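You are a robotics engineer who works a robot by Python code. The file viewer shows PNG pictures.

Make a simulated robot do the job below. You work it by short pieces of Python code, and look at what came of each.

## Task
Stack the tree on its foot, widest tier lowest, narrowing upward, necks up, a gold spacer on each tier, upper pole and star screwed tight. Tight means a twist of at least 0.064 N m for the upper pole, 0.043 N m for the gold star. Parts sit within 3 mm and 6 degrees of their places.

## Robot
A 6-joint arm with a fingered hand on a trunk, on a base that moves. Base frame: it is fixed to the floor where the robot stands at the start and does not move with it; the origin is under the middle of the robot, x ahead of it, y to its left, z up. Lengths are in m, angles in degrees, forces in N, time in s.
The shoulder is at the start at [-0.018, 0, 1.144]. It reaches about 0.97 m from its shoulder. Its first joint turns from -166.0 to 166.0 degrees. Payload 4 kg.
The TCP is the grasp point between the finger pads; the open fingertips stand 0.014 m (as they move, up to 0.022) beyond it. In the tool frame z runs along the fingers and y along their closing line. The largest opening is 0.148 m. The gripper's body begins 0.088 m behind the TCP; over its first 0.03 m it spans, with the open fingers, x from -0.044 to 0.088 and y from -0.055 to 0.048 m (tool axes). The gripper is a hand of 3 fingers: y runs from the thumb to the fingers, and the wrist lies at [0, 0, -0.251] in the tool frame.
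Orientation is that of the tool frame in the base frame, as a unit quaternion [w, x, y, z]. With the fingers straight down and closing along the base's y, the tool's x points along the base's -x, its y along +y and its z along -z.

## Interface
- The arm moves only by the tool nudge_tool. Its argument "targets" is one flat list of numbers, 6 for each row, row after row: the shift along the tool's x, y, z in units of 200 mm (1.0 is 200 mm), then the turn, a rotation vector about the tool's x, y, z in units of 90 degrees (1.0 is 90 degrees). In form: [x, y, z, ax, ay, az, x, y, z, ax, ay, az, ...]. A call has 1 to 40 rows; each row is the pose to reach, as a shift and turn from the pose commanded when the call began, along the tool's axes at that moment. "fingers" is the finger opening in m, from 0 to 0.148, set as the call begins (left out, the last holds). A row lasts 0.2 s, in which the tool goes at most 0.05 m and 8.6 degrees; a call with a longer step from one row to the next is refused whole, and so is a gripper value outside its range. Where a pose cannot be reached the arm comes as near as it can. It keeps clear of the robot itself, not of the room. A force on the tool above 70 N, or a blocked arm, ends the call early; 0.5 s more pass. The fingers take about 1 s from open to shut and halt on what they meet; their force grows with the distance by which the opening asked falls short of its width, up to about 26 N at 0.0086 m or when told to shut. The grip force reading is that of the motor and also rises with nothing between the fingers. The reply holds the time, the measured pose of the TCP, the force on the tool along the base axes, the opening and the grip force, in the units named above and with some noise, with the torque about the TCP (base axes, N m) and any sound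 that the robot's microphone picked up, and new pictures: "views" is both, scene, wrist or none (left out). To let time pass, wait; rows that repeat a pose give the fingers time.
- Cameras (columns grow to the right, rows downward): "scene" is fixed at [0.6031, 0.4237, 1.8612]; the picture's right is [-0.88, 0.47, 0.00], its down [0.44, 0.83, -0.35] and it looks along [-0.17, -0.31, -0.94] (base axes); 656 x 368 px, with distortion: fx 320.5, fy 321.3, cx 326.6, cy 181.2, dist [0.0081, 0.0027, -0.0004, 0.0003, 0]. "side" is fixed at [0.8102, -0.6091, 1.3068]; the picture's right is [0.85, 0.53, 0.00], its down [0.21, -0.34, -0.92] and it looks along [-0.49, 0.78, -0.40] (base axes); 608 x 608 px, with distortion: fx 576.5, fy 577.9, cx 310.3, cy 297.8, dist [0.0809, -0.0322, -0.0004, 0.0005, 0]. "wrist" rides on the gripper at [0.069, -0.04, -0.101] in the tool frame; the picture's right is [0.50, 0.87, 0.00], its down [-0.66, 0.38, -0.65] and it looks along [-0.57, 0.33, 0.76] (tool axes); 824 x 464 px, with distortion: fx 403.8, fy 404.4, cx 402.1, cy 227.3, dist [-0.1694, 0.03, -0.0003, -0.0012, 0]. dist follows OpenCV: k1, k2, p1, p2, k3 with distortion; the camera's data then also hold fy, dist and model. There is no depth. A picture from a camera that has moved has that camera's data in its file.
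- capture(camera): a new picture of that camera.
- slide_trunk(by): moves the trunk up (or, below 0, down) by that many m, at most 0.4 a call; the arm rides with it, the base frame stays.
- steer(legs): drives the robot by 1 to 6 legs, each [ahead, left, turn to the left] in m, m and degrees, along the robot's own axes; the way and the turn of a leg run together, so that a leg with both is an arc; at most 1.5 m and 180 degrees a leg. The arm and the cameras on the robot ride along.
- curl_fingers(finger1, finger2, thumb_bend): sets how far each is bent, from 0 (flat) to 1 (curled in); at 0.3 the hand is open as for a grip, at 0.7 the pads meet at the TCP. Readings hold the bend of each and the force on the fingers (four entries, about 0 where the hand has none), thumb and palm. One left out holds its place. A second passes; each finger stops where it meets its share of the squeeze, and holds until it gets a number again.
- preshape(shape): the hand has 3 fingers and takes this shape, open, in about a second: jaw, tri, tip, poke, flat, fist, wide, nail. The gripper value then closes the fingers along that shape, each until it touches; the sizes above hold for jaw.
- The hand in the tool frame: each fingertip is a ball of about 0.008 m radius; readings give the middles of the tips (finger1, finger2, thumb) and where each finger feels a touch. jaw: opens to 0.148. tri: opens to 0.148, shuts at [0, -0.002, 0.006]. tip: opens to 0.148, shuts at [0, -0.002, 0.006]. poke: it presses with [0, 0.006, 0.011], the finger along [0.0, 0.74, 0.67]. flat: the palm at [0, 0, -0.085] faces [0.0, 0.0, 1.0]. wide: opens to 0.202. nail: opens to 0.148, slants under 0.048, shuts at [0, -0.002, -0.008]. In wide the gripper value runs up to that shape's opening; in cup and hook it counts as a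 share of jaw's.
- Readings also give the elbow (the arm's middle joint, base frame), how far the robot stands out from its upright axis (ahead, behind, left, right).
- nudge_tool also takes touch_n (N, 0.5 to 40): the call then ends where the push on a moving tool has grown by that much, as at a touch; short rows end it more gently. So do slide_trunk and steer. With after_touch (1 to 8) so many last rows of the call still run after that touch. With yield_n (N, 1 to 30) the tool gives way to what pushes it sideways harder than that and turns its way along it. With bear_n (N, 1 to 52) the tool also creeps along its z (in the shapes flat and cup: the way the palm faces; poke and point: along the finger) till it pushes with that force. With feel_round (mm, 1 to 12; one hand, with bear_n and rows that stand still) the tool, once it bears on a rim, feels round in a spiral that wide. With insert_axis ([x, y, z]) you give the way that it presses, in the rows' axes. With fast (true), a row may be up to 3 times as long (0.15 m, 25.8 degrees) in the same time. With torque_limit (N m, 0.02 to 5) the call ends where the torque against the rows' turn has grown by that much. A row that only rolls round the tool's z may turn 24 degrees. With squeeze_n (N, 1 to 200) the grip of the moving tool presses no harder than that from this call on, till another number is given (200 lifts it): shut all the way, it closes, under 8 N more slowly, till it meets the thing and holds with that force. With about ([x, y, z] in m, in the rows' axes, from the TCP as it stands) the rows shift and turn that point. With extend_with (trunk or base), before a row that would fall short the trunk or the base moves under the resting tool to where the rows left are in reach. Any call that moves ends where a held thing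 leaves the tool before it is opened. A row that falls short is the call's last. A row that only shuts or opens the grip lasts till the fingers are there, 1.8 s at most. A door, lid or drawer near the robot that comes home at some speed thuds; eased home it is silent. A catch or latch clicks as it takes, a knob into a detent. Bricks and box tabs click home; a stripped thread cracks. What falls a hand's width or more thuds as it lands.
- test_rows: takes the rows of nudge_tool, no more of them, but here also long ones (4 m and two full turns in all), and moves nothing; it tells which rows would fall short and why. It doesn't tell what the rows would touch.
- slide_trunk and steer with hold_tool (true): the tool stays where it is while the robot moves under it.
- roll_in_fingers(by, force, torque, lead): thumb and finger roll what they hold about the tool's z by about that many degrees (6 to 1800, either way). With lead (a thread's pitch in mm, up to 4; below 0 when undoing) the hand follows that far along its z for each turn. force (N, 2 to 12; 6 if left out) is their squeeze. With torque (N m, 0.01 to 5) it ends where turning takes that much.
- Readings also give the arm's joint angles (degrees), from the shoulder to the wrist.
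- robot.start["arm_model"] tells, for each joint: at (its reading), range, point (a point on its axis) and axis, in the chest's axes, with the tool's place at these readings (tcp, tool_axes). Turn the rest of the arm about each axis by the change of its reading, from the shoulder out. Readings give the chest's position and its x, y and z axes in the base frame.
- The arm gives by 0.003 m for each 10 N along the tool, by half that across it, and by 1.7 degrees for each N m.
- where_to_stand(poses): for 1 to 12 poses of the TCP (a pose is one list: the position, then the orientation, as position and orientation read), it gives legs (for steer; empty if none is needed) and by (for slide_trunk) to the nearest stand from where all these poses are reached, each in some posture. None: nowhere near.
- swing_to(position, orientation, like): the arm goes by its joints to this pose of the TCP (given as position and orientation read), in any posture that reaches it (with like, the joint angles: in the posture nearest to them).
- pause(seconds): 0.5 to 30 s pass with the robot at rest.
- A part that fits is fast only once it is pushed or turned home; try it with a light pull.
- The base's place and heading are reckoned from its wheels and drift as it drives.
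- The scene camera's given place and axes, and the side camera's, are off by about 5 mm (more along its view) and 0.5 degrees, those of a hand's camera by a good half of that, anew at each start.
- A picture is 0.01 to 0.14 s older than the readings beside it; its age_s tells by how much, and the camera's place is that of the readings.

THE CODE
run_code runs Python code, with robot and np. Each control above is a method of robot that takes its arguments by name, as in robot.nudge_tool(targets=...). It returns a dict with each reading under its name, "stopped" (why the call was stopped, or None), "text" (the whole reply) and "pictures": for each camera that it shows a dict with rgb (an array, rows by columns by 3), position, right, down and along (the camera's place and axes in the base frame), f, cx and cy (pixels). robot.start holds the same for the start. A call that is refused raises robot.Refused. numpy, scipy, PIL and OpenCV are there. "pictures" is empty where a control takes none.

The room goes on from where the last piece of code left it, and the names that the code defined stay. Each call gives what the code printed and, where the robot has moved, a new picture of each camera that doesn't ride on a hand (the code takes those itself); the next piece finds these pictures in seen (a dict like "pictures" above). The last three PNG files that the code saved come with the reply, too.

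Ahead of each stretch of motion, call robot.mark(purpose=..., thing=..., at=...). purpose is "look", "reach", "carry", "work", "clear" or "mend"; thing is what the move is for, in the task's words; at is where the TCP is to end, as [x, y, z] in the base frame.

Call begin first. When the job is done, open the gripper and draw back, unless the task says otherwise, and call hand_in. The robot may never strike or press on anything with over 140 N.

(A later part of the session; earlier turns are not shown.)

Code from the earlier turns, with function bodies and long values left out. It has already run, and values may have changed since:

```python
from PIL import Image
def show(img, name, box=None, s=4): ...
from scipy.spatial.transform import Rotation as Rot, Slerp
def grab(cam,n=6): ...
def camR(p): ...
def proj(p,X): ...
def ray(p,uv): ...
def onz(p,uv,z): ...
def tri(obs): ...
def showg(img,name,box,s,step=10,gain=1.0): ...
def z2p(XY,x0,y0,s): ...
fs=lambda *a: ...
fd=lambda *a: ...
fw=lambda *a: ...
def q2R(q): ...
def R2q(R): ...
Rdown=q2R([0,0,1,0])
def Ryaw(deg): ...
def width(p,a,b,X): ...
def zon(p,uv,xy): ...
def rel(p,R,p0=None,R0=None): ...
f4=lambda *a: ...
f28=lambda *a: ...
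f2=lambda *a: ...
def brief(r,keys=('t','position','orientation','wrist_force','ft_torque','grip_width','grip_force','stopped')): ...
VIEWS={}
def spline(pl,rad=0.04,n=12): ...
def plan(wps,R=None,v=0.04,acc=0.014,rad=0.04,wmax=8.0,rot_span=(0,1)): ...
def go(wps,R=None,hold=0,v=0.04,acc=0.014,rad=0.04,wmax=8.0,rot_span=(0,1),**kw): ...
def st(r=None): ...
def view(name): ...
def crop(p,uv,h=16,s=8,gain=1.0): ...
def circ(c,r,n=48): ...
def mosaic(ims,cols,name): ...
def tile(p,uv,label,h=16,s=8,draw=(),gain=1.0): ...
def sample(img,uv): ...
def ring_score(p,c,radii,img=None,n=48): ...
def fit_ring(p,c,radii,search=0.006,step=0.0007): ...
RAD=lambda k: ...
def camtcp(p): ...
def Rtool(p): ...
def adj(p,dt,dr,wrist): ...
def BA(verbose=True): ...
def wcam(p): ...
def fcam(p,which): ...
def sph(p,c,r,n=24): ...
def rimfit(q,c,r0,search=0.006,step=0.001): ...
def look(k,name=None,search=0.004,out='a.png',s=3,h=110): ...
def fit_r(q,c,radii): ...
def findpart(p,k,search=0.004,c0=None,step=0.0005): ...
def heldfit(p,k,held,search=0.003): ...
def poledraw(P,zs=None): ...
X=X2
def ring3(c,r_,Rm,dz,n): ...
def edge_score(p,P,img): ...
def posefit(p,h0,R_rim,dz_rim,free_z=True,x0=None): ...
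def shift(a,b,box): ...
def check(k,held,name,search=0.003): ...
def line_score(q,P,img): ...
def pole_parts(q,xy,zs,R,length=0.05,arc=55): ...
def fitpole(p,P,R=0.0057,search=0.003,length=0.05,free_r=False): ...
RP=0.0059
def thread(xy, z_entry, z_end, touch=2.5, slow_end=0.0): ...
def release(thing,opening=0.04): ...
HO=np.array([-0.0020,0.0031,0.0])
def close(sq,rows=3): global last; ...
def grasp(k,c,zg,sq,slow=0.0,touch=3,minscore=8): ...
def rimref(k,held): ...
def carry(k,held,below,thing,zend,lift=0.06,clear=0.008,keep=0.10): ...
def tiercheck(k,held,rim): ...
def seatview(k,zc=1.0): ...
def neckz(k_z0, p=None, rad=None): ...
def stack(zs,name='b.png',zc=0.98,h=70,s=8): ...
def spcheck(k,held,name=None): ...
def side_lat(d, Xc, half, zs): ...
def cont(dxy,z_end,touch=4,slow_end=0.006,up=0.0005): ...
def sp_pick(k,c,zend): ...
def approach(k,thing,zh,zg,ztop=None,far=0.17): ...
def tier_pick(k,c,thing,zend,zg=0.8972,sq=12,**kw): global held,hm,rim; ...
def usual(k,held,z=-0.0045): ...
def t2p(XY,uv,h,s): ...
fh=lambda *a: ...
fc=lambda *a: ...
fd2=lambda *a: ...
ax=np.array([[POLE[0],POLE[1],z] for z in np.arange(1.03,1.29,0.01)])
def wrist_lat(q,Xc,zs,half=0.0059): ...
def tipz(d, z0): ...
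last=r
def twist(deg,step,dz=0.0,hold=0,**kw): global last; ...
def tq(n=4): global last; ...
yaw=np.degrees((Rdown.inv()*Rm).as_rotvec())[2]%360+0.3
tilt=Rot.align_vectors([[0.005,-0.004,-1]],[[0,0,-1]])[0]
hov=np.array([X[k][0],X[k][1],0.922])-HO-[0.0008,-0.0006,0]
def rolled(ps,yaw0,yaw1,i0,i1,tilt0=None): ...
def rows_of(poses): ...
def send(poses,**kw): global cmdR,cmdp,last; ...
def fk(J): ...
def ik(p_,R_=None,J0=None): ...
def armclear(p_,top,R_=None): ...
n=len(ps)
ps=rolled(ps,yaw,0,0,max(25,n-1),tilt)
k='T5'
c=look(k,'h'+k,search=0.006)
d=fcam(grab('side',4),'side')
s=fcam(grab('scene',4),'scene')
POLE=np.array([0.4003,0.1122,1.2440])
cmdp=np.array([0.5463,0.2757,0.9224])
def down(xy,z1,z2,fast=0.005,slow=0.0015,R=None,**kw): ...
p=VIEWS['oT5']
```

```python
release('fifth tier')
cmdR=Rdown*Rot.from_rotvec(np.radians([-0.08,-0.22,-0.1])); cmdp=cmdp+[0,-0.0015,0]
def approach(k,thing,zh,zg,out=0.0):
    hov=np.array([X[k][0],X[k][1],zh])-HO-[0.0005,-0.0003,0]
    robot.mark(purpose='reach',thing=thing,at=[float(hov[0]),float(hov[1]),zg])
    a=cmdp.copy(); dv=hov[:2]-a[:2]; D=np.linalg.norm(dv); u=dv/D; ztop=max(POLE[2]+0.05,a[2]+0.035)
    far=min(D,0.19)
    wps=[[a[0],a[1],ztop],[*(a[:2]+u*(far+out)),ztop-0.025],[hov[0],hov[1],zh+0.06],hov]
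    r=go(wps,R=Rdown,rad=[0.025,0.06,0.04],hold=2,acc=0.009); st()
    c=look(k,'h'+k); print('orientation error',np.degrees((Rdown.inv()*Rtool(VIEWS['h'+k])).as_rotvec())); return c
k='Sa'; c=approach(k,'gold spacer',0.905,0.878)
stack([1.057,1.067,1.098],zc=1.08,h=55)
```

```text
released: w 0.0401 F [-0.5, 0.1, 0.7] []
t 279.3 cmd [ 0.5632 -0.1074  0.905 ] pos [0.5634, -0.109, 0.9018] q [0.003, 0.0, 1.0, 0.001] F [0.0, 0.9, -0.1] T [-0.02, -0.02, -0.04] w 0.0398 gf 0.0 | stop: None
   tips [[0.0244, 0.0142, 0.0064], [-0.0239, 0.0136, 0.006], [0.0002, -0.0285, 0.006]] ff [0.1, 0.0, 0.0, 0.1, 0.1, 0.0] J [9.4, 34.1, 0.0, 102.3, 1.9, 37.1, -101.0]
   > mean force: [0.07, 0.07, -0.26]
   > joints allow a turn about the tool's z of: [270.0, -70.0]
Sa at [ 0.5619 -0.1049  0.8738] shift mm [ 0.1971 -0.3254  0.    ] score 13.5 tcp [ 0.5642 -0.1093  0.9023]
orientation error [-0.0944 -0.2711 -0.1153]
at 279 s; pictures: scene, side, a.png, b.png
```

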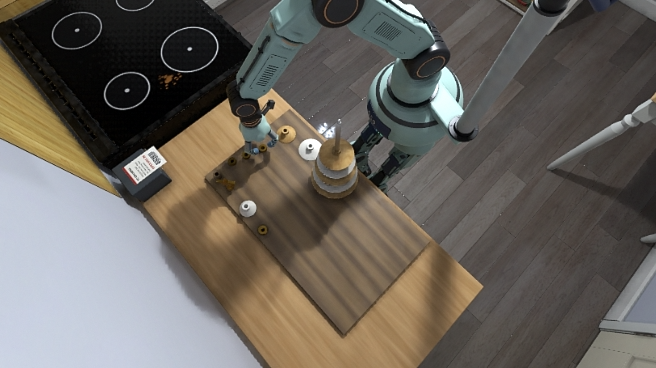

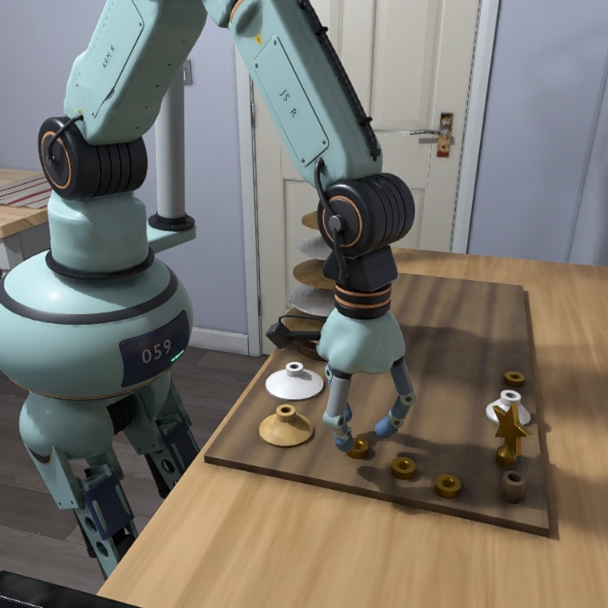

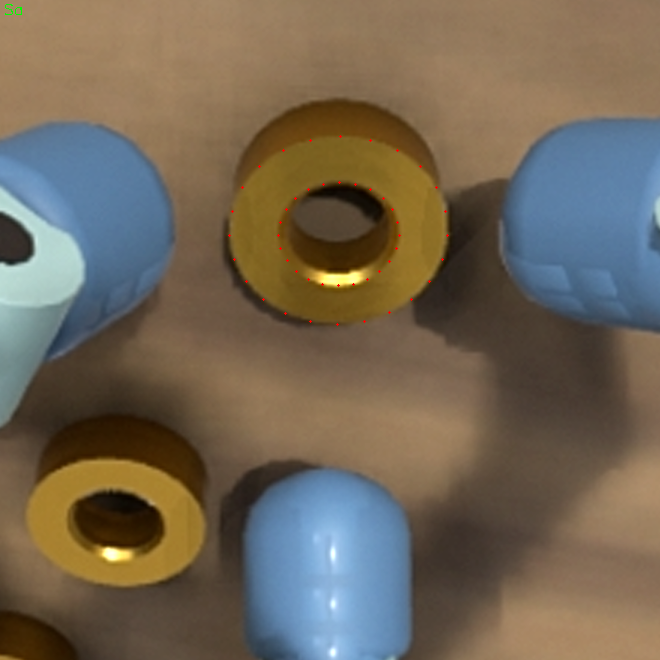

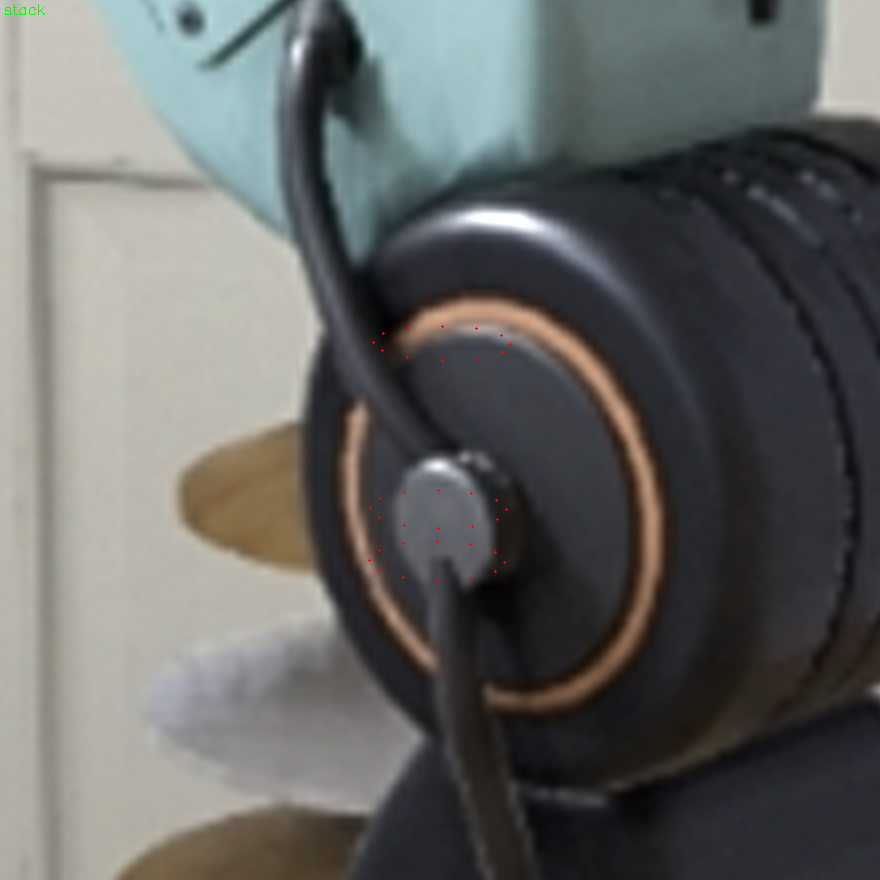

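```python
def resync(name):
    global cmdp
    t=camtcp(VIEWS[name]); m=0.5*(t+np.array(last['position'])+[0,0,0.001]); cmdp=cmdp+0.8*(m-cmdp)
resync('h'+k)
def fitpole2(p,P,search=0.003,length=0.04):
    # upper pole: silhouette only gives the sideways place; the stud's base gives the rest
    return fitpole(p,P-[0,0,0.0008],RP,search,length)
def spcheck(k,held,name=None):
    p=view('o'+k); q=wcam(p); h,s_,c,rad=heldfit(p,k,held,0.003); pxy,s2,_=fitpole2(p,POLE)
    off=c[:2]-pxy
    print('tcp-cmd mm',(camtcp(p)-cmdp)*1e3,'held',h,'score',round(s_,1),'pole',pxy,round(s2,1),'bore-pole mm',off*1e3,'bore-POLE',(c-POLE)[:2]*1e3)
    d=fcam(grab('side',3),'side')
    ax=np.array([[POLE[0],POLE[1],z] for z in np.arange(POLE[2]-0.06,POLE[2]+0.031,0.01)])
    mosaic([tile(q,(410,170),k,100,3,[circ(c,r_,24) for r_,_ in rad]+[L[::3] for L in pole_parts(q,pxy,POLE[2]-0.0125,RP)],1.2),tile(d,proj(d,POLE+[0,0,0.01])[0],'side',37.5,8,[ax]) if False else tile(d,proj(d,POLE+[0,0,0.01])[0],'side',30,10,[ax,circ(c-[0,0,0.005],0.0134,16)])],2,'b.png')
    return h,off
def sp_pick(k,c,zend,**kw):
    held=grasp(k,c,0.8755,8,slow=0.007,touch=2)
    if held is not None and last['grip_force']>4 and last['grip_width']>0.018:
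        h=usual(k,held); carry(k,h,0.0145,'gold spacer',zend,**kw); return spcheck(k,h)
    return None,None
held,off=sp_pick(k,c,1.164,lift=0.12,keep=0.11)
```

```text
t 281.9 cmd [ 0.5634 -0.1075  0.8784] pos [0.5635, -0.1065, 0.8769] q [0.003, 0.0, 1.0, 0.001] F [-0.6, 0.4, 0.5] T [0.02, 0.01, 0.04] w 0.0398 gf 0.1 | stop: stopped in row 10: the force on the tool changed by as much as was asked; the commanded pose now lies on the row's line, as far along as the tool got
   tips [[0.0244, 0.0142, 0.0064], [-0.0239, 0.0136, 0.006], [0.0002, -0.0285, 0.006]] ff [0.6, 0.1, 0.0, 0.0, 0.0, 0.0] J [9.1, 36.9, 0.0, 102.3, 2.0, 34.3, -100.8]
   > touch: [[0.0241, 0.0124, 0.0147], -, -]
   > joints allow a turn about the tool's z of: [270.0, -70.0]
   > stopped in row 10: the force on the tool changed by as much as was asked; the commanded pose now lies on the row's line, as far along as the tool got
before closing: off centre mm [-0.0777 -0.8081] score 12.9 z 0.8784245254491037
t 283.3 cmd [ 0.5634 -0.1075  0.8784] pos [0.5636, -0.1066, 0.8768] q [0.003, 0.0, 1.0, 0.001] F [-0.3, 0.0, -0.4] T [-0.03, 0.03, 0.03] w 0.0214 gf 8.1 | stop: None
   tips [[0.0165, 0.0093, 0.0057], [-0.0163, 0.0091, 0.0062], [-0.0004, -0.0172, 0.0061]] ff [7.1, 5.9, 0.1, 0.1, 6.3, 0.1] J [9.1, 36.9, 0.0, 102.3, 2.0, 34.3, -100.8]
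   > mean force: [-0.61, 0.38, 1.18]
   > touch: [[0.0125, 0.0063, 0.0052], [-0.0111, 0.008, 0.0059], [0.0004, -0.012, 0.0059]]
   > joints allow a turn about the tool's z of: [270.0, -70.0]
Sa at [ 0.5607 -0.103   0.8738] shift mm [-0.7445  2.062   0.    ] score 11.3 tcp [ 0.5637 -0.1074  0.8783]
held [-0.0029  0.0044 -0.0045]
t 287.4 cmd [0.4032 0.1078 1.2665] pos [0.4041, 0.1072, 1.2673] q [-0.002, -0.001, 1.0, -0.002] F [0.0, 0.0, -0.5] T [0.01, -0.01, 0.0] w 0.0221 gf 8.2 | stop: None
   tips [[0.0183, 0.0087, 0.0057], [-0.0153, 0.0089, 0.0056], [-0.0004, -0.0172, 0.0061]] ff [8.1, 6.0, 0.1, 0.0, 6.8, 0.1] J [-24.2, -8.0, 0.0, 98.9, -2.7, 83.6, -65.7]
   > mean force: [0.24, -0.29, -0.39]
   > touch: [[0.0129, 0.006, 0.0052], [-0.0101, 0.008, 0.0053], [0.0016, -0.0107, 0.0055]]
   > joints allow a turn about the tool's z of: [230.0, -100.0]
tcp-cmd mm [ 0.2918  1.1892 -0.4698] held [-0.0029  0.0048 -0.0045] score 11.2 pole [0.4018 0.1138] 16.1 bore-pole mm [-1.2212  0.0007] bore-POLE [0.3161 1.5699]
at 287 s; pictures: scene, side, a.png, b.png
```

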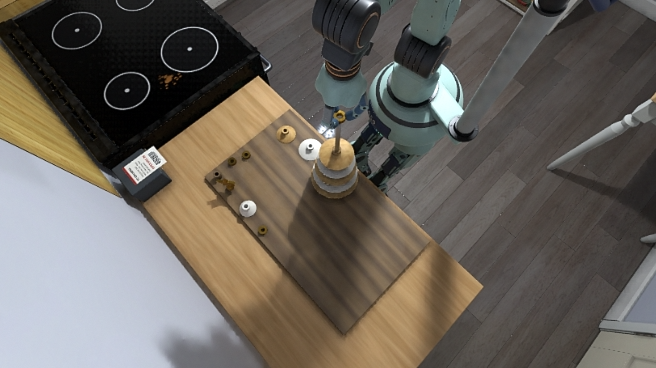

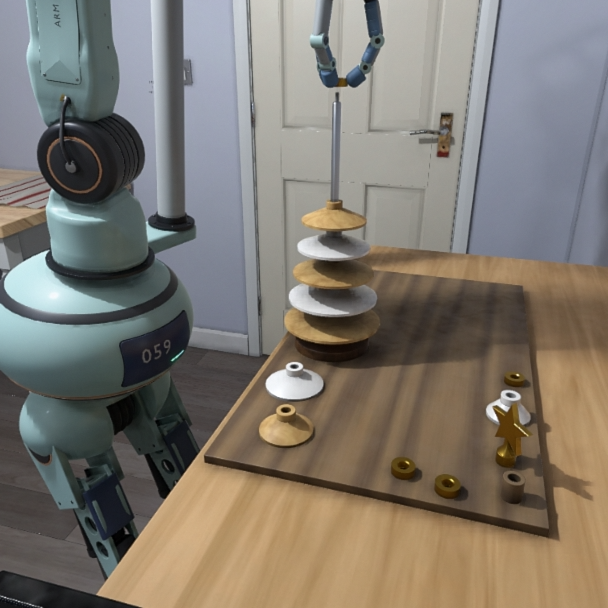

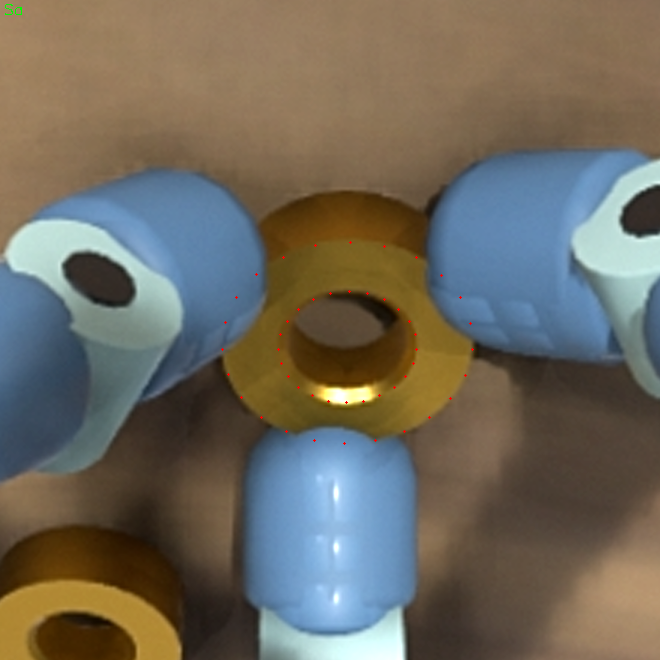

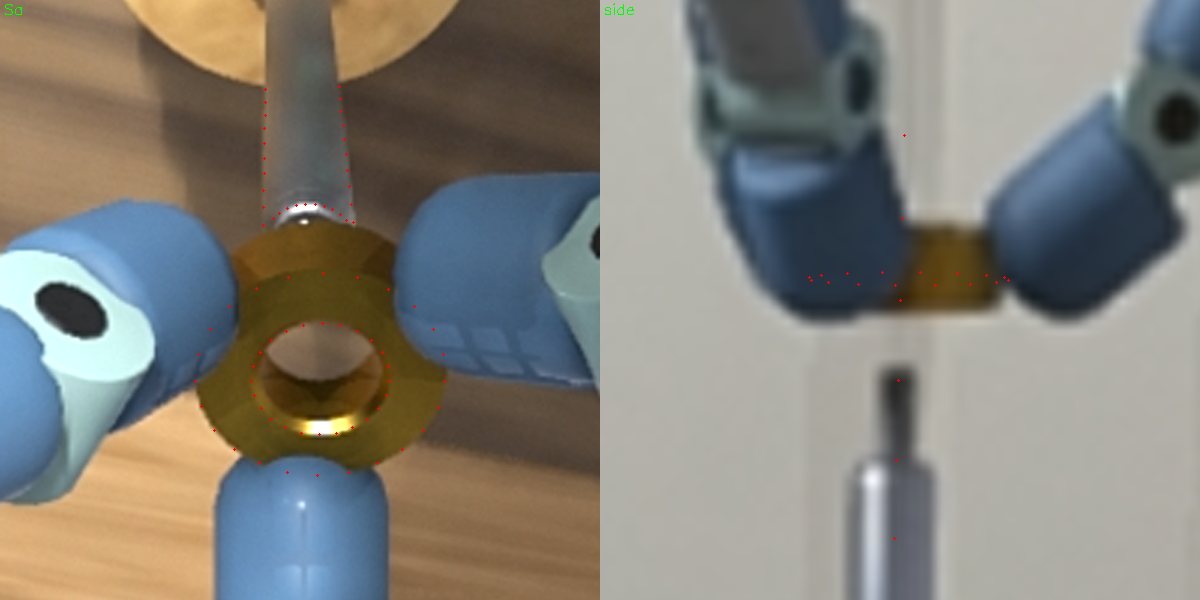

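```python
r=thread(cmdp[:2]+[0.0003,-0.0005],1.2323+0.0145,1.164,touch=3.5)
seatview(k,1.17)
```

```text
t 292.2 cmd [0.4035 0.1073 1.164 ] pos [0.4039, 0.107, 1.1637] q [-0.002, -0.001, 1.0, -0.002] F [-1.6, 0.4, 0.9] T [-0.02, -0.01, -0.01] w 0.0217 gf 8.1 | stop: None
   tips [[0.0168, 0.0105, 0.0058], [-0.016, 0.0085, 0.0065], [-0.0002, -0.0154, 0.0046]] ff [7.9, 5.2, 0.0, 0.0, 6.9, 0.1] J [-23.1, -5.4, 0.0, 113.4, -2.8, 66.5, -65.9]
   > touch: [[0.0127, 0.007, 0.0057], [-0.0098, 0.0084, 0.0054], [0.0009, -0.0113, 0.0053]]
   > joints allow a turn about the tool's z of: [230.0, -100.0]
tcp [0.4047 0.1074 1.1651]
at 292 s; pictures: scene, side, a.png
```

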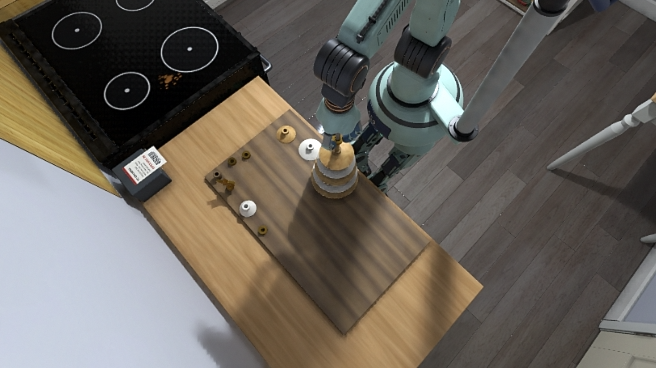

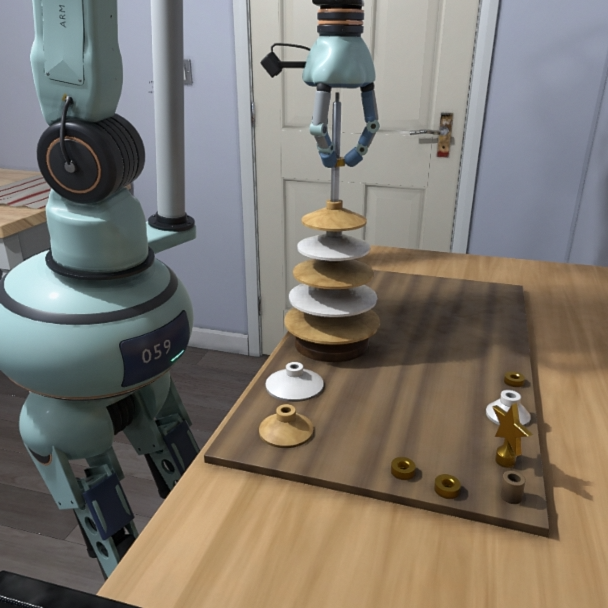

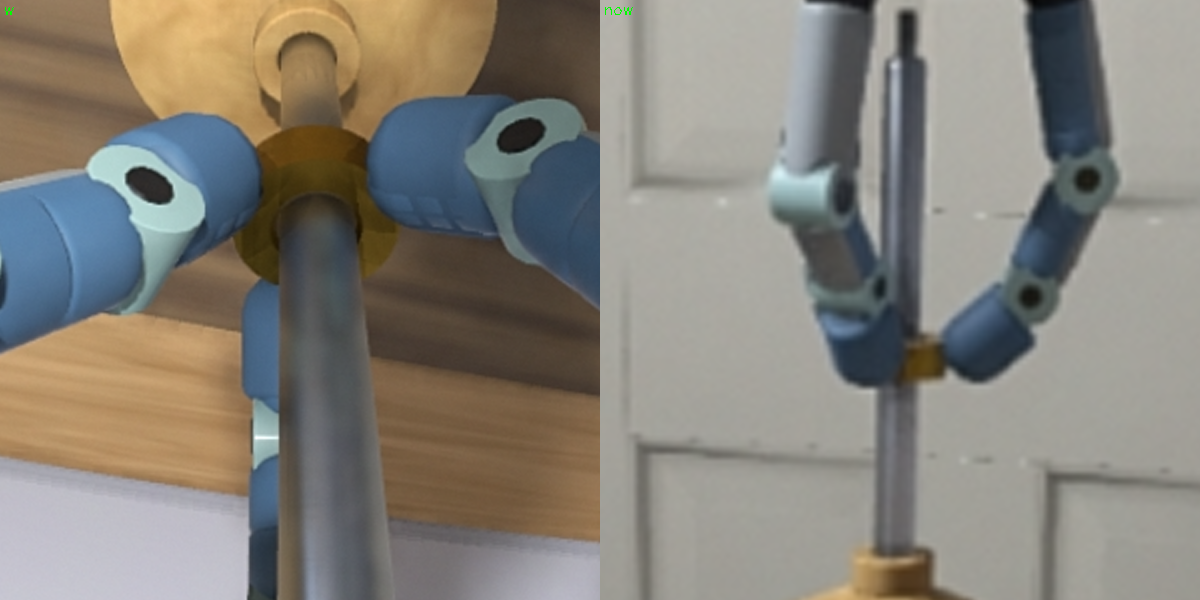

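```python
release('gold spacer')
stack([1.057,1.098,1.108],zc=1.10,h=55,name='c.png')
k='T6'; c=approach(k,'sixth tier',0.922,0.897,out=0.025)
```

```text
released: w 0.0408 F [0.0, -0.1, 0.8] []
t 297.4 cmd [ 0.4204 -0.0273  0.922 ] pos [0.4203, -0.0277, 0.9216] q [0.0, 0.0, 1.0, -0.001] F [0.7, 0.4, -0.1] T [0.0, 0.01, 0.0] w 0.0386 gf 0.0 | stop: None
   tips [[0.0235, 0.0138, 0.0057], [-0.0249, 0.014, 0.0055], [-0.0002, -0.0292, 0.0058]] ff [0.0, 0.0, 0.0, 0.1, 0.1, 0.1] J [0.1, 17.4, 0.0, 131.9, -0.2, 24.4, -90.0]
   > mean force: [-0.17, 0.09, -0.23]
   > joints allow a turn about the tool's z of: [260.0, -80.0]
T6 at [ 0.4196 -0.0243  0.8946] shift mm [0.7595 0.2478 0.    ] score 18.0 tcp [ 0.4213 -0.0279  0.9234]
orientation error [ 0.0428 -0.048  -0.0507]
at 297 s; pictures: scene, side, c.png, a.png
```

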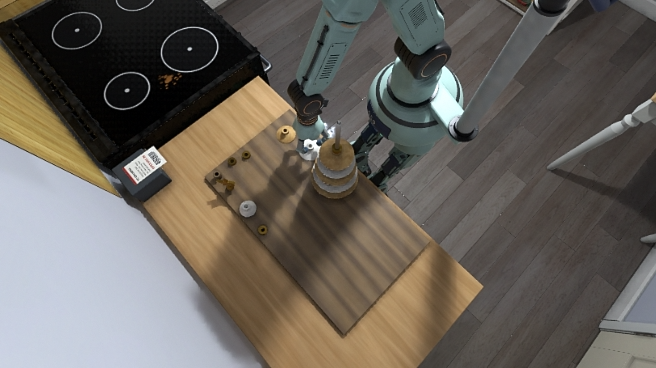

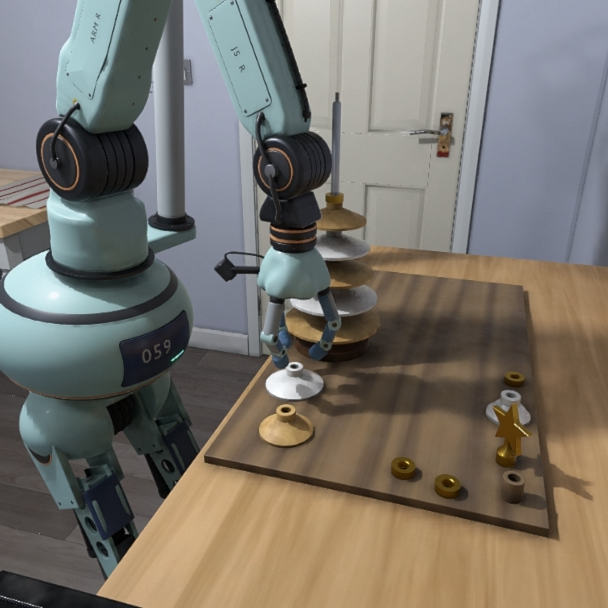

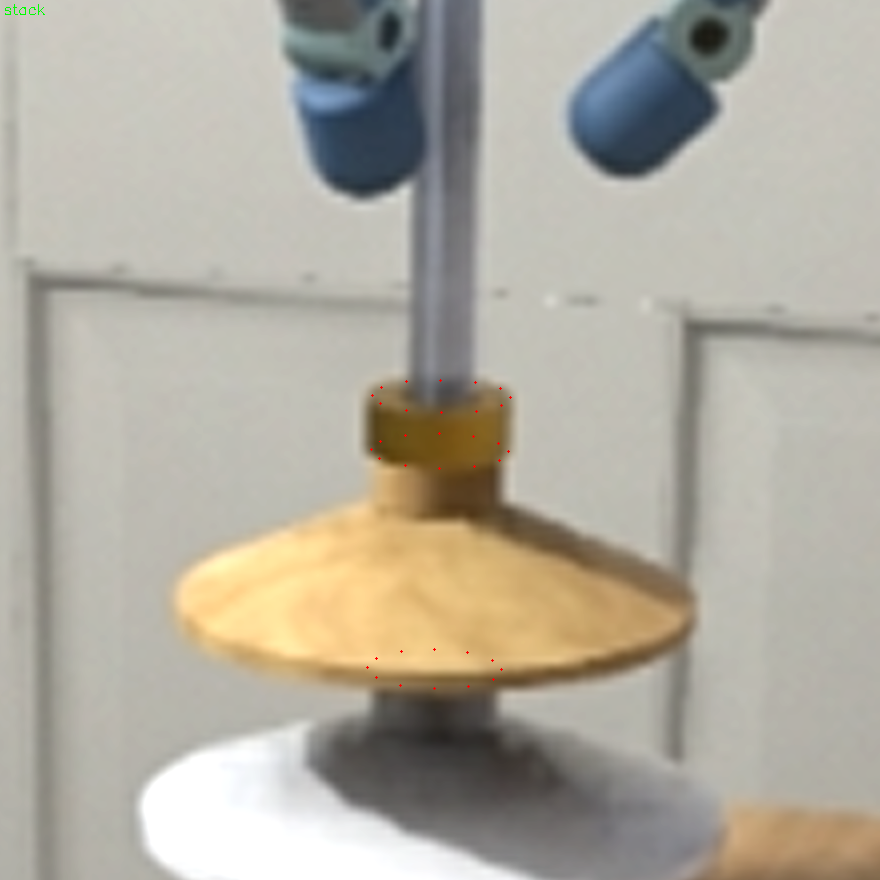

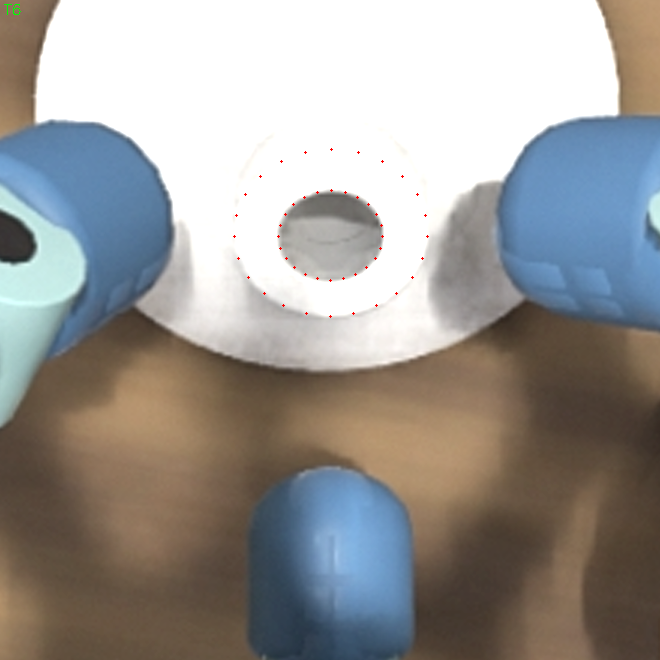

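```python
resync('h'+k)
def tiercheck(k,held,rim):
    p=view('o'+k); q=wcam(p); x,s_=posefit(p,held,rim[0],rim[1],0); t=camtcp(p)
    c=t+held+[x[0]*1e-3,x[1]*1e-3,0]; Rm=Rot.from_rotvec(np.radians([x[3],x[4],0])); mid=c+Rm.apply([0,0,-0.025])
    print('tcp-cmd mm',(t-cmdp)*1e3,'neck shift',x[:2],'tilt',x[3:],'score',round(s_,1),'bore-pole mm',(mid-POLE)[:2]*1e3)
    d=fcam(grab('side',4),'side'); rr=ring3(c,rim[0],Rm,rim[1],60)
    a=side_lat(d,POLE,rim[0],c[2]+np.array([-0.028,-0.029])); b=side_lat(d,POLE,RP,[1.215,1.22,1.225])
    print('side: tier',a.mean(1),np.diff(a).ravel(),'pole',b.mean(1))
    # sideways place of the pole in the hand picture, where it shows beyond the rim
    cam=q['position']; D=np.linalg.norm(cam[:2]-c[:2]); zv=cam[2]-(cam[2]-c[2]+0.027)*D/(D-rim[0]); zs=[z_ for z_ in zv-np.array([0.03,0.04,0.05]) if z_>1.0]
    wl,rgt=wrist_lat(q,POLE,zs); print('wrist: pole at z',np.round(zs,3),wl.mean(1),np.diff(wl).ravel(),'tier',(mid-POLE)@rgt*1e3)
    ax=np.array([[POLE[0],POLE[1],z] for z in np.arange(POLE[2]-0.06,POLE[2]+0.001,0.01)])
    mosaic([tile(q,(410,150),k,150,2,[ring3(c,0.0064,Rm,0,16),rr]+poledraw(POLE),1.0),tile(d,proj(d,POLE+[0,0,0.01])[0],'side',50,6,[ax,rr])],2,'a.png')
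    return mid-t
tier_pick(k,c,'sixth tier',1.164,zg=0.8965,lift=0.2,keep=0.10)
```

```text
t 299.0 cmd [ 0.4211 -0.0272  0.8965] pos [0.4219, -0.0271, 0.8955] q [-0.001, 0.0, 1.0, -0.001] F [-0.1, 0.1, -0.4] T [0.0, -0.02, 0.01] w 0.0386 gf 0.1 | stop: None
   tips [[0.0235, 0.0138, 0.0057], [-0.0249, 0.014, 0.0055], [-0.0002, -0.0292, 0.0058]] ff [0.0, 0.0, 0.0, 0.0, 0.0, 0.0] J [-0.2, 21.7, 0.0, 131.9, -0.4, 20.2, -89.6]
   > joints allow a turn about the tool's z of: [260.0, -80.0]
before closing: off centre mm [-1.4936 -1.3292] score 14.8 z 0.8954159103135853
t 300.7 cmd [ 0.4211 -0.0272  0.8965] pos [0.4213, -0.0259, 0.8964] q [-0.002, -0.001, 1.0, 0.0] F [-0.1, -0.4, 3.1] T [0.07, 0.12, 0.01] w 0.0177 gf 9.8 | stop: None
   tips [[0.0149, 0.0097, 0.006], [-0.0145, 0.0091, 0.0049], [-0.0005, -0.0175, 0.0059]] ff [10.7, 6.1, 0.0, 0.0, 8.5, 0.0] J [-0.1, 21.6, 0.0, 131.8, -0.1, 20.5, -89.9]
   > mean force: [-0.17, 0.05, 1.0]
   > touch: [[0.0133, 0.007, 0.0122], [-0.0103, 0.0057, 0.0047], [-0.0004, -0.0124, 0.0062]]
   > joints allow a turn about the tool's z of: [260.0, -80.0]
T6 at [ 0.4204 -0.0219  0.8946] shift mm [2.1334 2.5583 0.    ] score 13.4 tcp [ 0.4223 -0.0256  0.8983]
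held [-0.0019  0.0037 -0.0037]
rim (np.float32(7.2751245), np.float64(0.0417), np.float64(-0.027))
t 304.5 cmd [0.4022 0.1085 1.2855] pos [0.4013, 0.1096, 1.2865] q [0.0, -0.001, 1.0, -0.001] F [0.2, 0.3, -0.2] T [-0.01, 0.0, 0.0] w 0.0171 gf 12.0 | stop: None
   tips [[0.0149, 0.0097, 0.006], [-0.0143, 0.0091, 0.0044], [-0.0007, -0.0162, 0.0061]] ff [12.2, 10.0, 0.0, 0.0, 13.1, 0.1] J [-24.7, -8.2, 0.0, 96.0, -2.8, 86.5, -65.3]
   > mean force: [-0.28, -0.06, -0.81]
   > touch: [[0.0106, 0.0051, 0.007], [-0.0097, 0.0047, 0.0062], [0.0005, -0.0105, 0.0054]]
   > joints allow a turn about the tool's z of: [230.0, -100.0]
tcp-cmd mm [-0.078   2.3336 -0.4017] neck shift [-0.0304 -0.1874] tilt [-0.9871 -2.0358] score 27.8 bore-pole mm [0.7797 1.7156]
side: tier [1.3108 1.3831] [84.2226 84.3094] pole [0.6535 0.641  0.616 ]
wrist: pole at z [1.074 1.064 1.054] [1.5385 0.099  0.2192] [ 9.321  17.6056 11.2962] tier 1.0745519365663658
at 305 s; pictures: scene, side, a.png
```

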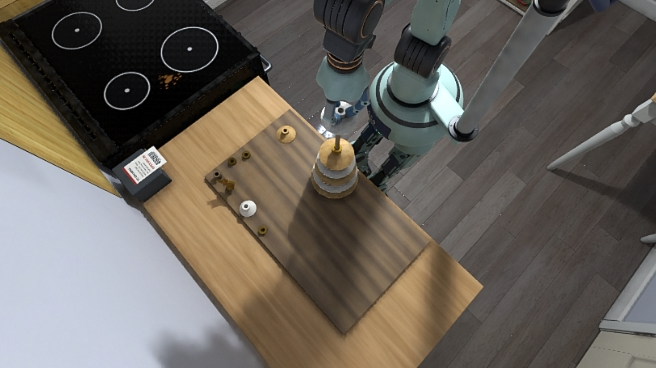

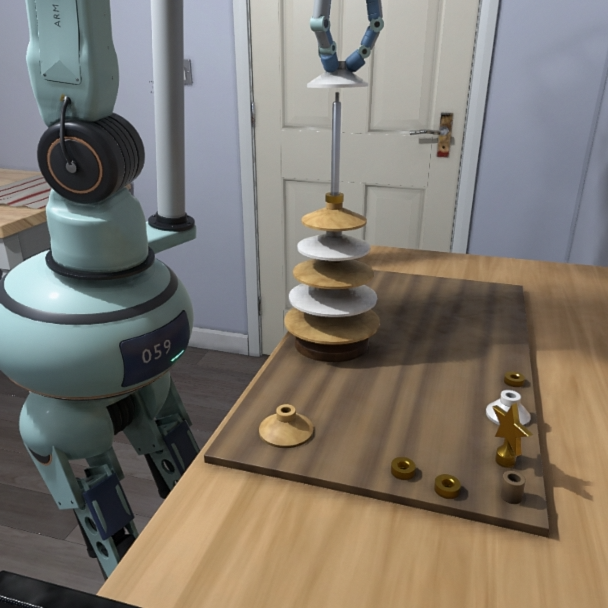

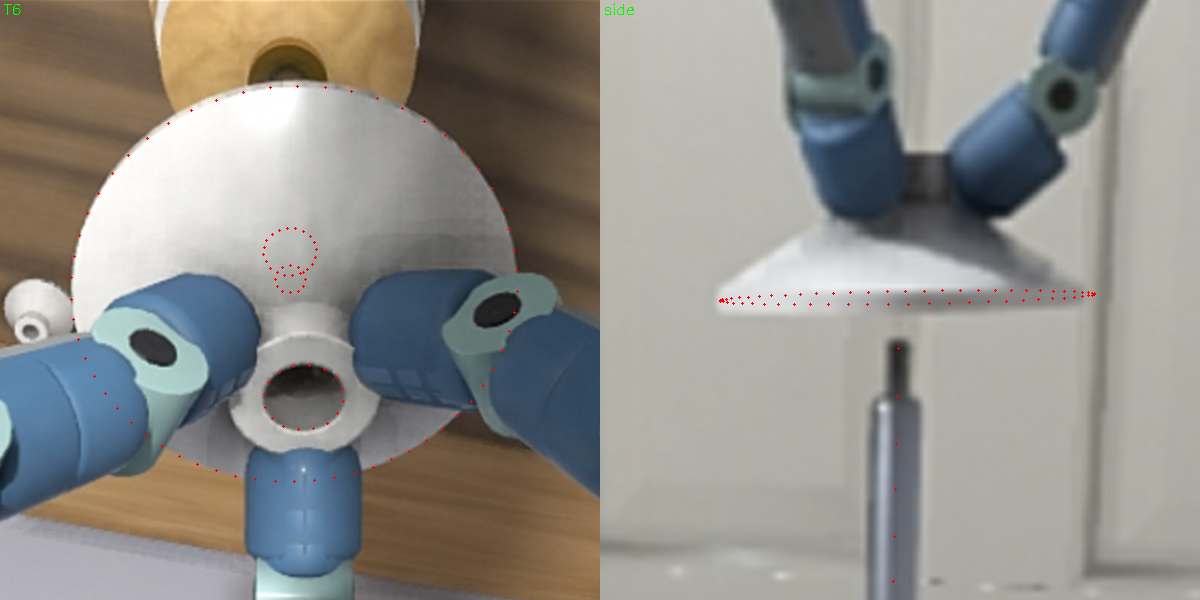

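```python
r=thread(cmdp[:2]+[-0.0003,-0.0009],1.2323+0.0335,1.164,touch=3.5)
seatview(k,1.17)
```

```text
t 310.1 cmd [0.4019 0.1076 1.164 ] pos [0.4029, 0.1093, 1.1626] q [0.0, -0.002, 1.0, -0.001] F [-0.5, -0.9, -1.1] T [0.02, 0.03, 0.0] w 0.0175 gf 8.3 | stop: None
   tips [[0.0138, 0.0083, 0.0063], [-0.0154, 0.0081, 0.0052], [0.0003, -0.0177, 0.0069]] ff [9.5, 6.6, 0.1, 0.0, 10.8, 0.0] J [-23.6, -5.8, 0.0, 113.8, -2.9, 66.3, -65.4]
   > touch: [[0.0105, 0.0057, 0.0075], [-0.0109, 0.005, 0.0053], [-0.0002, -0.0121, 0.0066]]
   > joints allow a turn about the tool's z of: [230.0, -100.0]
tcp [0.4026 0.1099 1.1638]
at 310 s; pictures: scene, side, a.png
```

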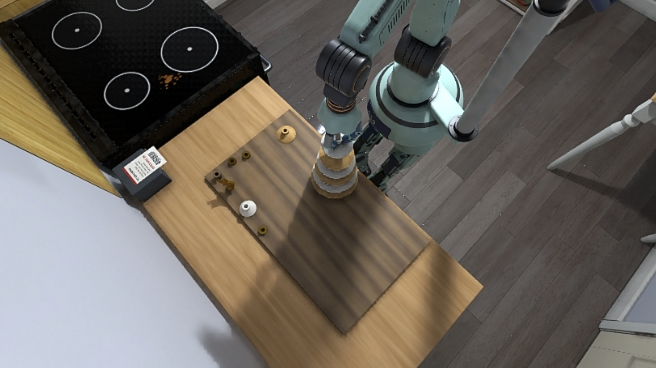

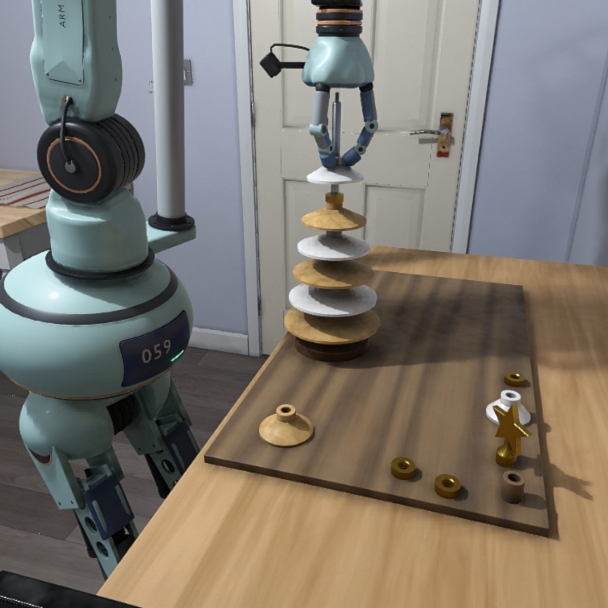

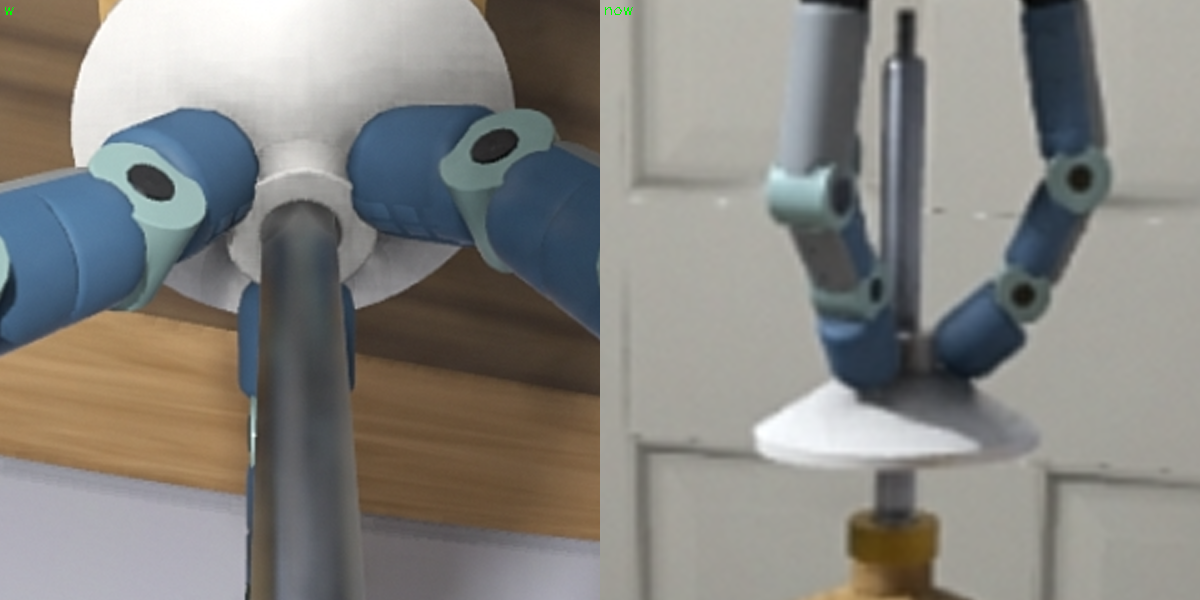

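```python
YAW=0.0
def RZ(a): return Rot.from_euler('z',a,degrees=True)
def approach(k,thing,zh,zg,out=0.0,yaw=0.0):
    global YAW
    YAW=yaw
    hov=np.array([X[k][0],X[k][1],zh])-RZ(yaw).apply(HO)-[0.0005,0.0005,0]
    robot.mark(purpose='reach',thing=thing,at=[float(hov[0]),float(hov[1]),zg])
    a=cmdp.copy(); dv=hov[:2]-a[:2]; D=np.linalg.norm(dv); u=dv/D; ztop=max(POLE[2]+0.05,a[2]+0.035)
    far=min(D,0.19)
    wps=[[a[0],a[1],ztop],[*(a[:2]+u*(far+out)),ztop-0.025],[hov[0],hov[1],zh+0.06],hov]
    r=go(wps,R=Ryaw(yaw),rad=[0.025,0.06,0.04],hold=2,acc=0.009); st()
    c=look(k,'h'+k); resync('h'+k); return c
def grasp(k,c,zg,sq,slow=0.0,touch=3,minscore=8):
    ho=RZ(YAW).apply(HO); p=VIEWS['h'+k]; off=(c-camtcp(p)-ho)[:2]; X[k]=c
    r=down(cmdp[:2]+0.8*off,zg+slow,zg,R=Ryaw(YAW),touch_n=touch); st()
    p=view('g'+k); c2,s_,rad=findpart(p,k,0.003); e=(c2-camtcp(p)-ho)[:2]
    print('before closing: off centre mm',e*1e3,'score',round(s_,1),'z',camtcp(p)[2])
    if s_<minscore or np.linalg.norm(e)>0.0035 or camtcp(p)[2]>zg+0.005:
        Image.fromarray(tile(wcam(p),(410,190),k,150,2,[circ(c2,r_,24) for r_,_ in rad],1.2)).save('a.png'); print('NOT CLOSED'); return None
    X[k]=c2; close(sq)
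    c3=look(k,'c'+k); h=c3-camtcp(VIEWS['c'+k]); print('held',h); return h
def carry(k,held,below,thing,zend,lift=0.06,clear=0.008,keep=0.10):
    hov=np.array([POLE[0]-held[0],POLE[1]-held[1],POLE[2]+below+clear])
    robot.mark(purpose='carry',thing=thing,at=[float(hov[0]),float(hov[1]),float(zend)])
    a=cmdp.copy(); dv=hov[:2]-a[:2]; D=np.linalg.norm(dv); u=dv/D
    wps=[[a[0],a[1],a[2]+lift],[*(hov[:2]-u*keep),hov[2]+0.016],[*(hov[:2]-u*0.012),hov[2]+0.012],hov]
    r=go(wps,R=Rdown,rad=[0.04,0.04,0.012],hold=2,acc=0.009,rot_span=(0.1,0.8)); st(); return hov
def sp_pick(k,c,zend,**kw):
    held=grasp(k,c,0.8755,8,slow=0.007,touch=2)
    if held is not None and last['grip_force']>4 and last['grip_width']>0.018:
        h=RZ(-YAW).apply(usual(k,held)); carry(k,h,0.0145,'gold spacer',zend,**kw); return spcheck(k,h)
    return None,None
release('sixth tier')
stack([1.108,1.139],zc=1.13,h=45,name='c.png')
k='Sb'; c=approach(k,'gold spacer',0.905,0.878,yaw=12)
```

```text
released: w 0.0394 F [0.4, -1.3, 0.1] []
t 316.2 cmd [ 0.6239 -0.1109  0.905 ] pos [0.6239, -0.1089, 0.9041] q [-0.002, -0.105, 0.994, -0.001] F [0.2, 0.0, 0.6] T [0.03, -0.02, -0.02] w 0.0391 gf 0.2 | stop: None
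   tips [[0.0245, 0.0141, 0.0066], [-0.0245, 0.0142, 0.0061], [0.0002, -0.0289, 0.0059]] ff [0.0, 0.1, 0.0, 0.0, 0.0, 0.0] J [8.3, 40.9, 0.0, 87.5, 1.1, 45.6, -111.3]
   > mean force: [-0.08, -0.09, -0.62]
   > joints allow a turn about the tool's z of: [280.0, -60.0]
Sb at [ 0.6198 -0.1067  0.8738] shift mm [-2.0098  1.0253  0.    ] score 14.5 tcp [ 0.6231 -0.1081  0.9047]
at 316 s; pictures: scene, side, c.png, a.png
```

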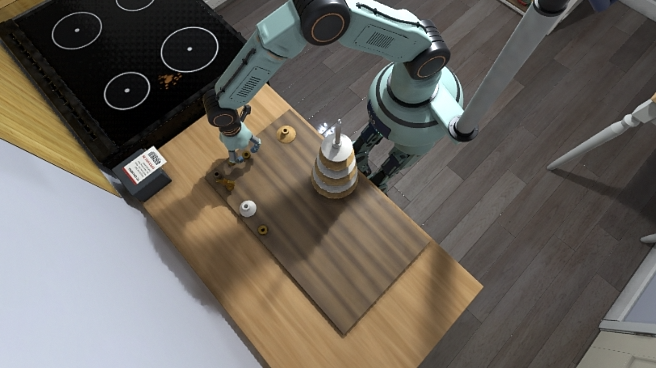

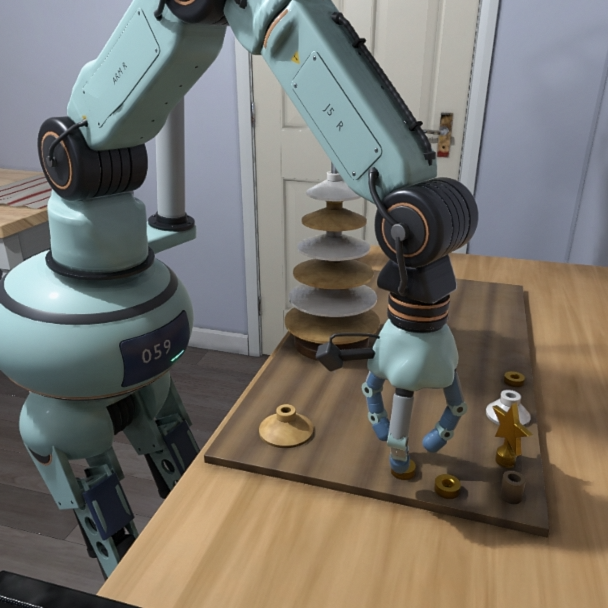

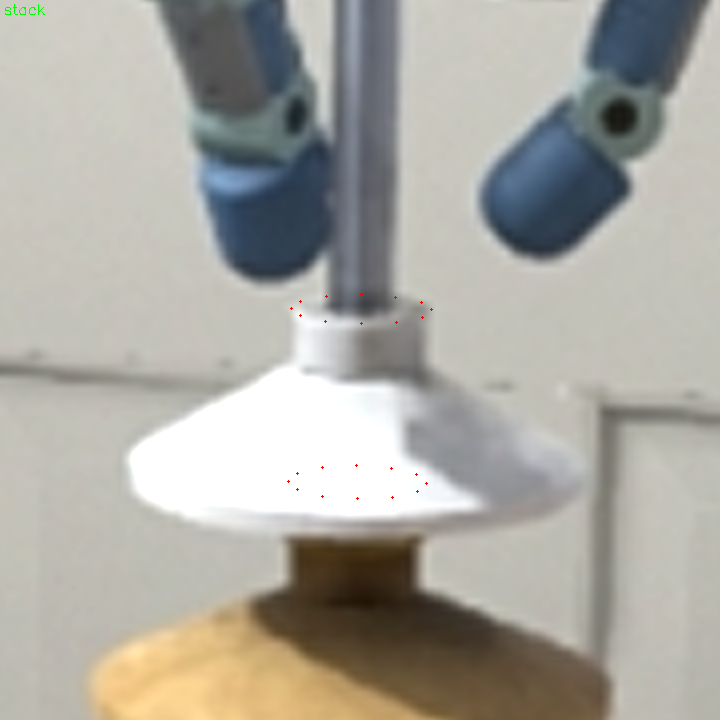

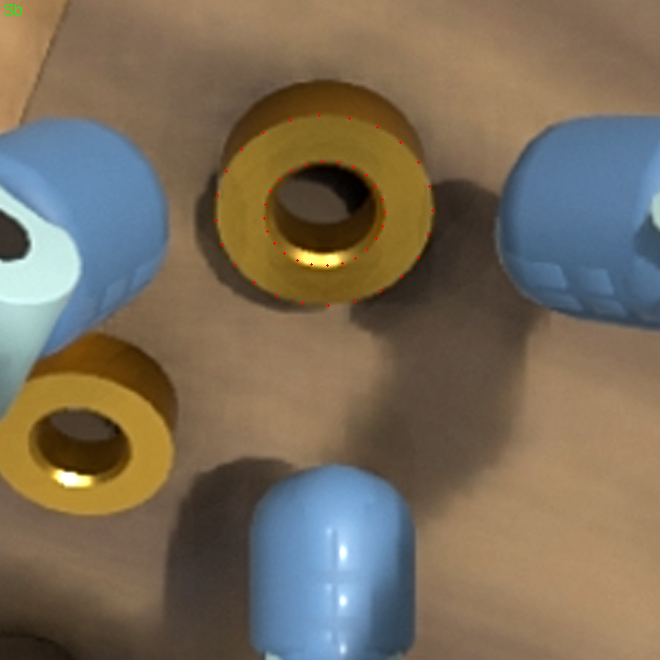

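```python
held,off=sp_pick(k,c,1.164,lift=0.12,keep=0.11)
```

```text
t 318.8 cmd [ 0.623  -0.11    0.8786] pos [0.6245, -0.1093, 0.8769] q [-0.003, -0.107, 0.994, -0.001] F [0.0, 0.5, 0.7] T [0.03, 0.01, 0.0] w 0.0386 gf 0.2 | stop: stopped in row 10: the force on the tool changed by as much as was asked; the commanded pose now lies on the row's line, as far along as the tool got
   tips [[0.0245, 0.0141, 0.0066], [-0.0245, 0.0142, 0.0061], [0.0002, -0.0291, 0.0063]] ff [0.0, 0.3, 0.0, 0.0, 0.0, 0.0] J [8.3, 43.6, 0.0, 87.4, 1.1, 42.9, -111.4]
   > joints allow a turn about the tool's z of: [280.0, -60.0]
   > stopped in row 10: the force on the tool changed by as much as was asked; the commanded pose now lies on the row's line, as far along as the tool got
before closing: off centre mm [-0.4059 -0.7677] score 13.3 z 0.8786010082651287
t 320.0 cmd [ 0.623  -0.11    0.8786] pos [0.6244, -0.1094, 0.8768] q [-0.003, -0.107, 0.994, -0.001] F [-0.3, 0.1, -0.3] T [-0.03, 0.02, 0.02] w 0.0209 gf 7.8 | stop: None
   tips [[0.0171, 0.0096, 0.0056], [-0.0174, 0.0101, 0.0048], [0.0006, -0.0174, 0.006]] ff [7.3, 7.2, 0.0, 0.0, 7.8, 0.1] J [8.3, 43.6, 0.0, 87.4, 1.1, 42.9, -111.4]
   > mean force: [0.05, 0.26, 0.64]
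   > touch: [[0.0122, 0.0063, 0.0065], [-0.0119, 0.0062, 0.005], [0.0001, -0.0121, 0.0064]]
   > joints allow a turn about the tool's z of: [280.0, -60.0]
Sb at [ 0.622  -0.106   0.8738] shift mm [0.2414 2.3057 0.    ] score 11.7 tcp [ 0.6247 -0.1103  0.8785]
held [-0.0027  0.0043 -0.0047]
t 324.2 cmd [0.4022 0.1075 1.2665] pos [0.3998, 0.1064, 1.2648] q [-0.001, -0.001, 1.0, -0.001] F [0.0, 0.2, 0.3] T [0.01, -0.02, 0.01] w 0.0202 gf 8.0 | stop: None
   tips [[0.0171, 0.0096, 0.0056], [-0.0165, 0.0102, 0.0063], [0.0006, -0.0174, 0.006]] ff [7.2, 6.6, 0.1, 0.1, 7.5, 0.0] J [-23.7, -8.5, 0.0, 99.7, -2.5, 83.1, -66.2]
   > mean force: [0.09, 0.4, -0.13]
   > touch: [[0.0121, 0.0059, 0.0054], [-0.0115, 0.0071, 0.0061], [-0.0003, -0.011, 0.0053]]
   > joints allow a turn about the tool's z of: [230.0, -100.0]
tcp-cmd mm [-0.9977 -2.7749 -2.6003] held [-0.0019  0.0046 -0.0045] score 10.2 pole [0.3984 0.1108] 14.5 bore-pole mm [ 0.9277 -1.4746] bore-POLE [-1.0212 -2.8489]
at 324 s; pictures: scene, side, a.png, b.png
```

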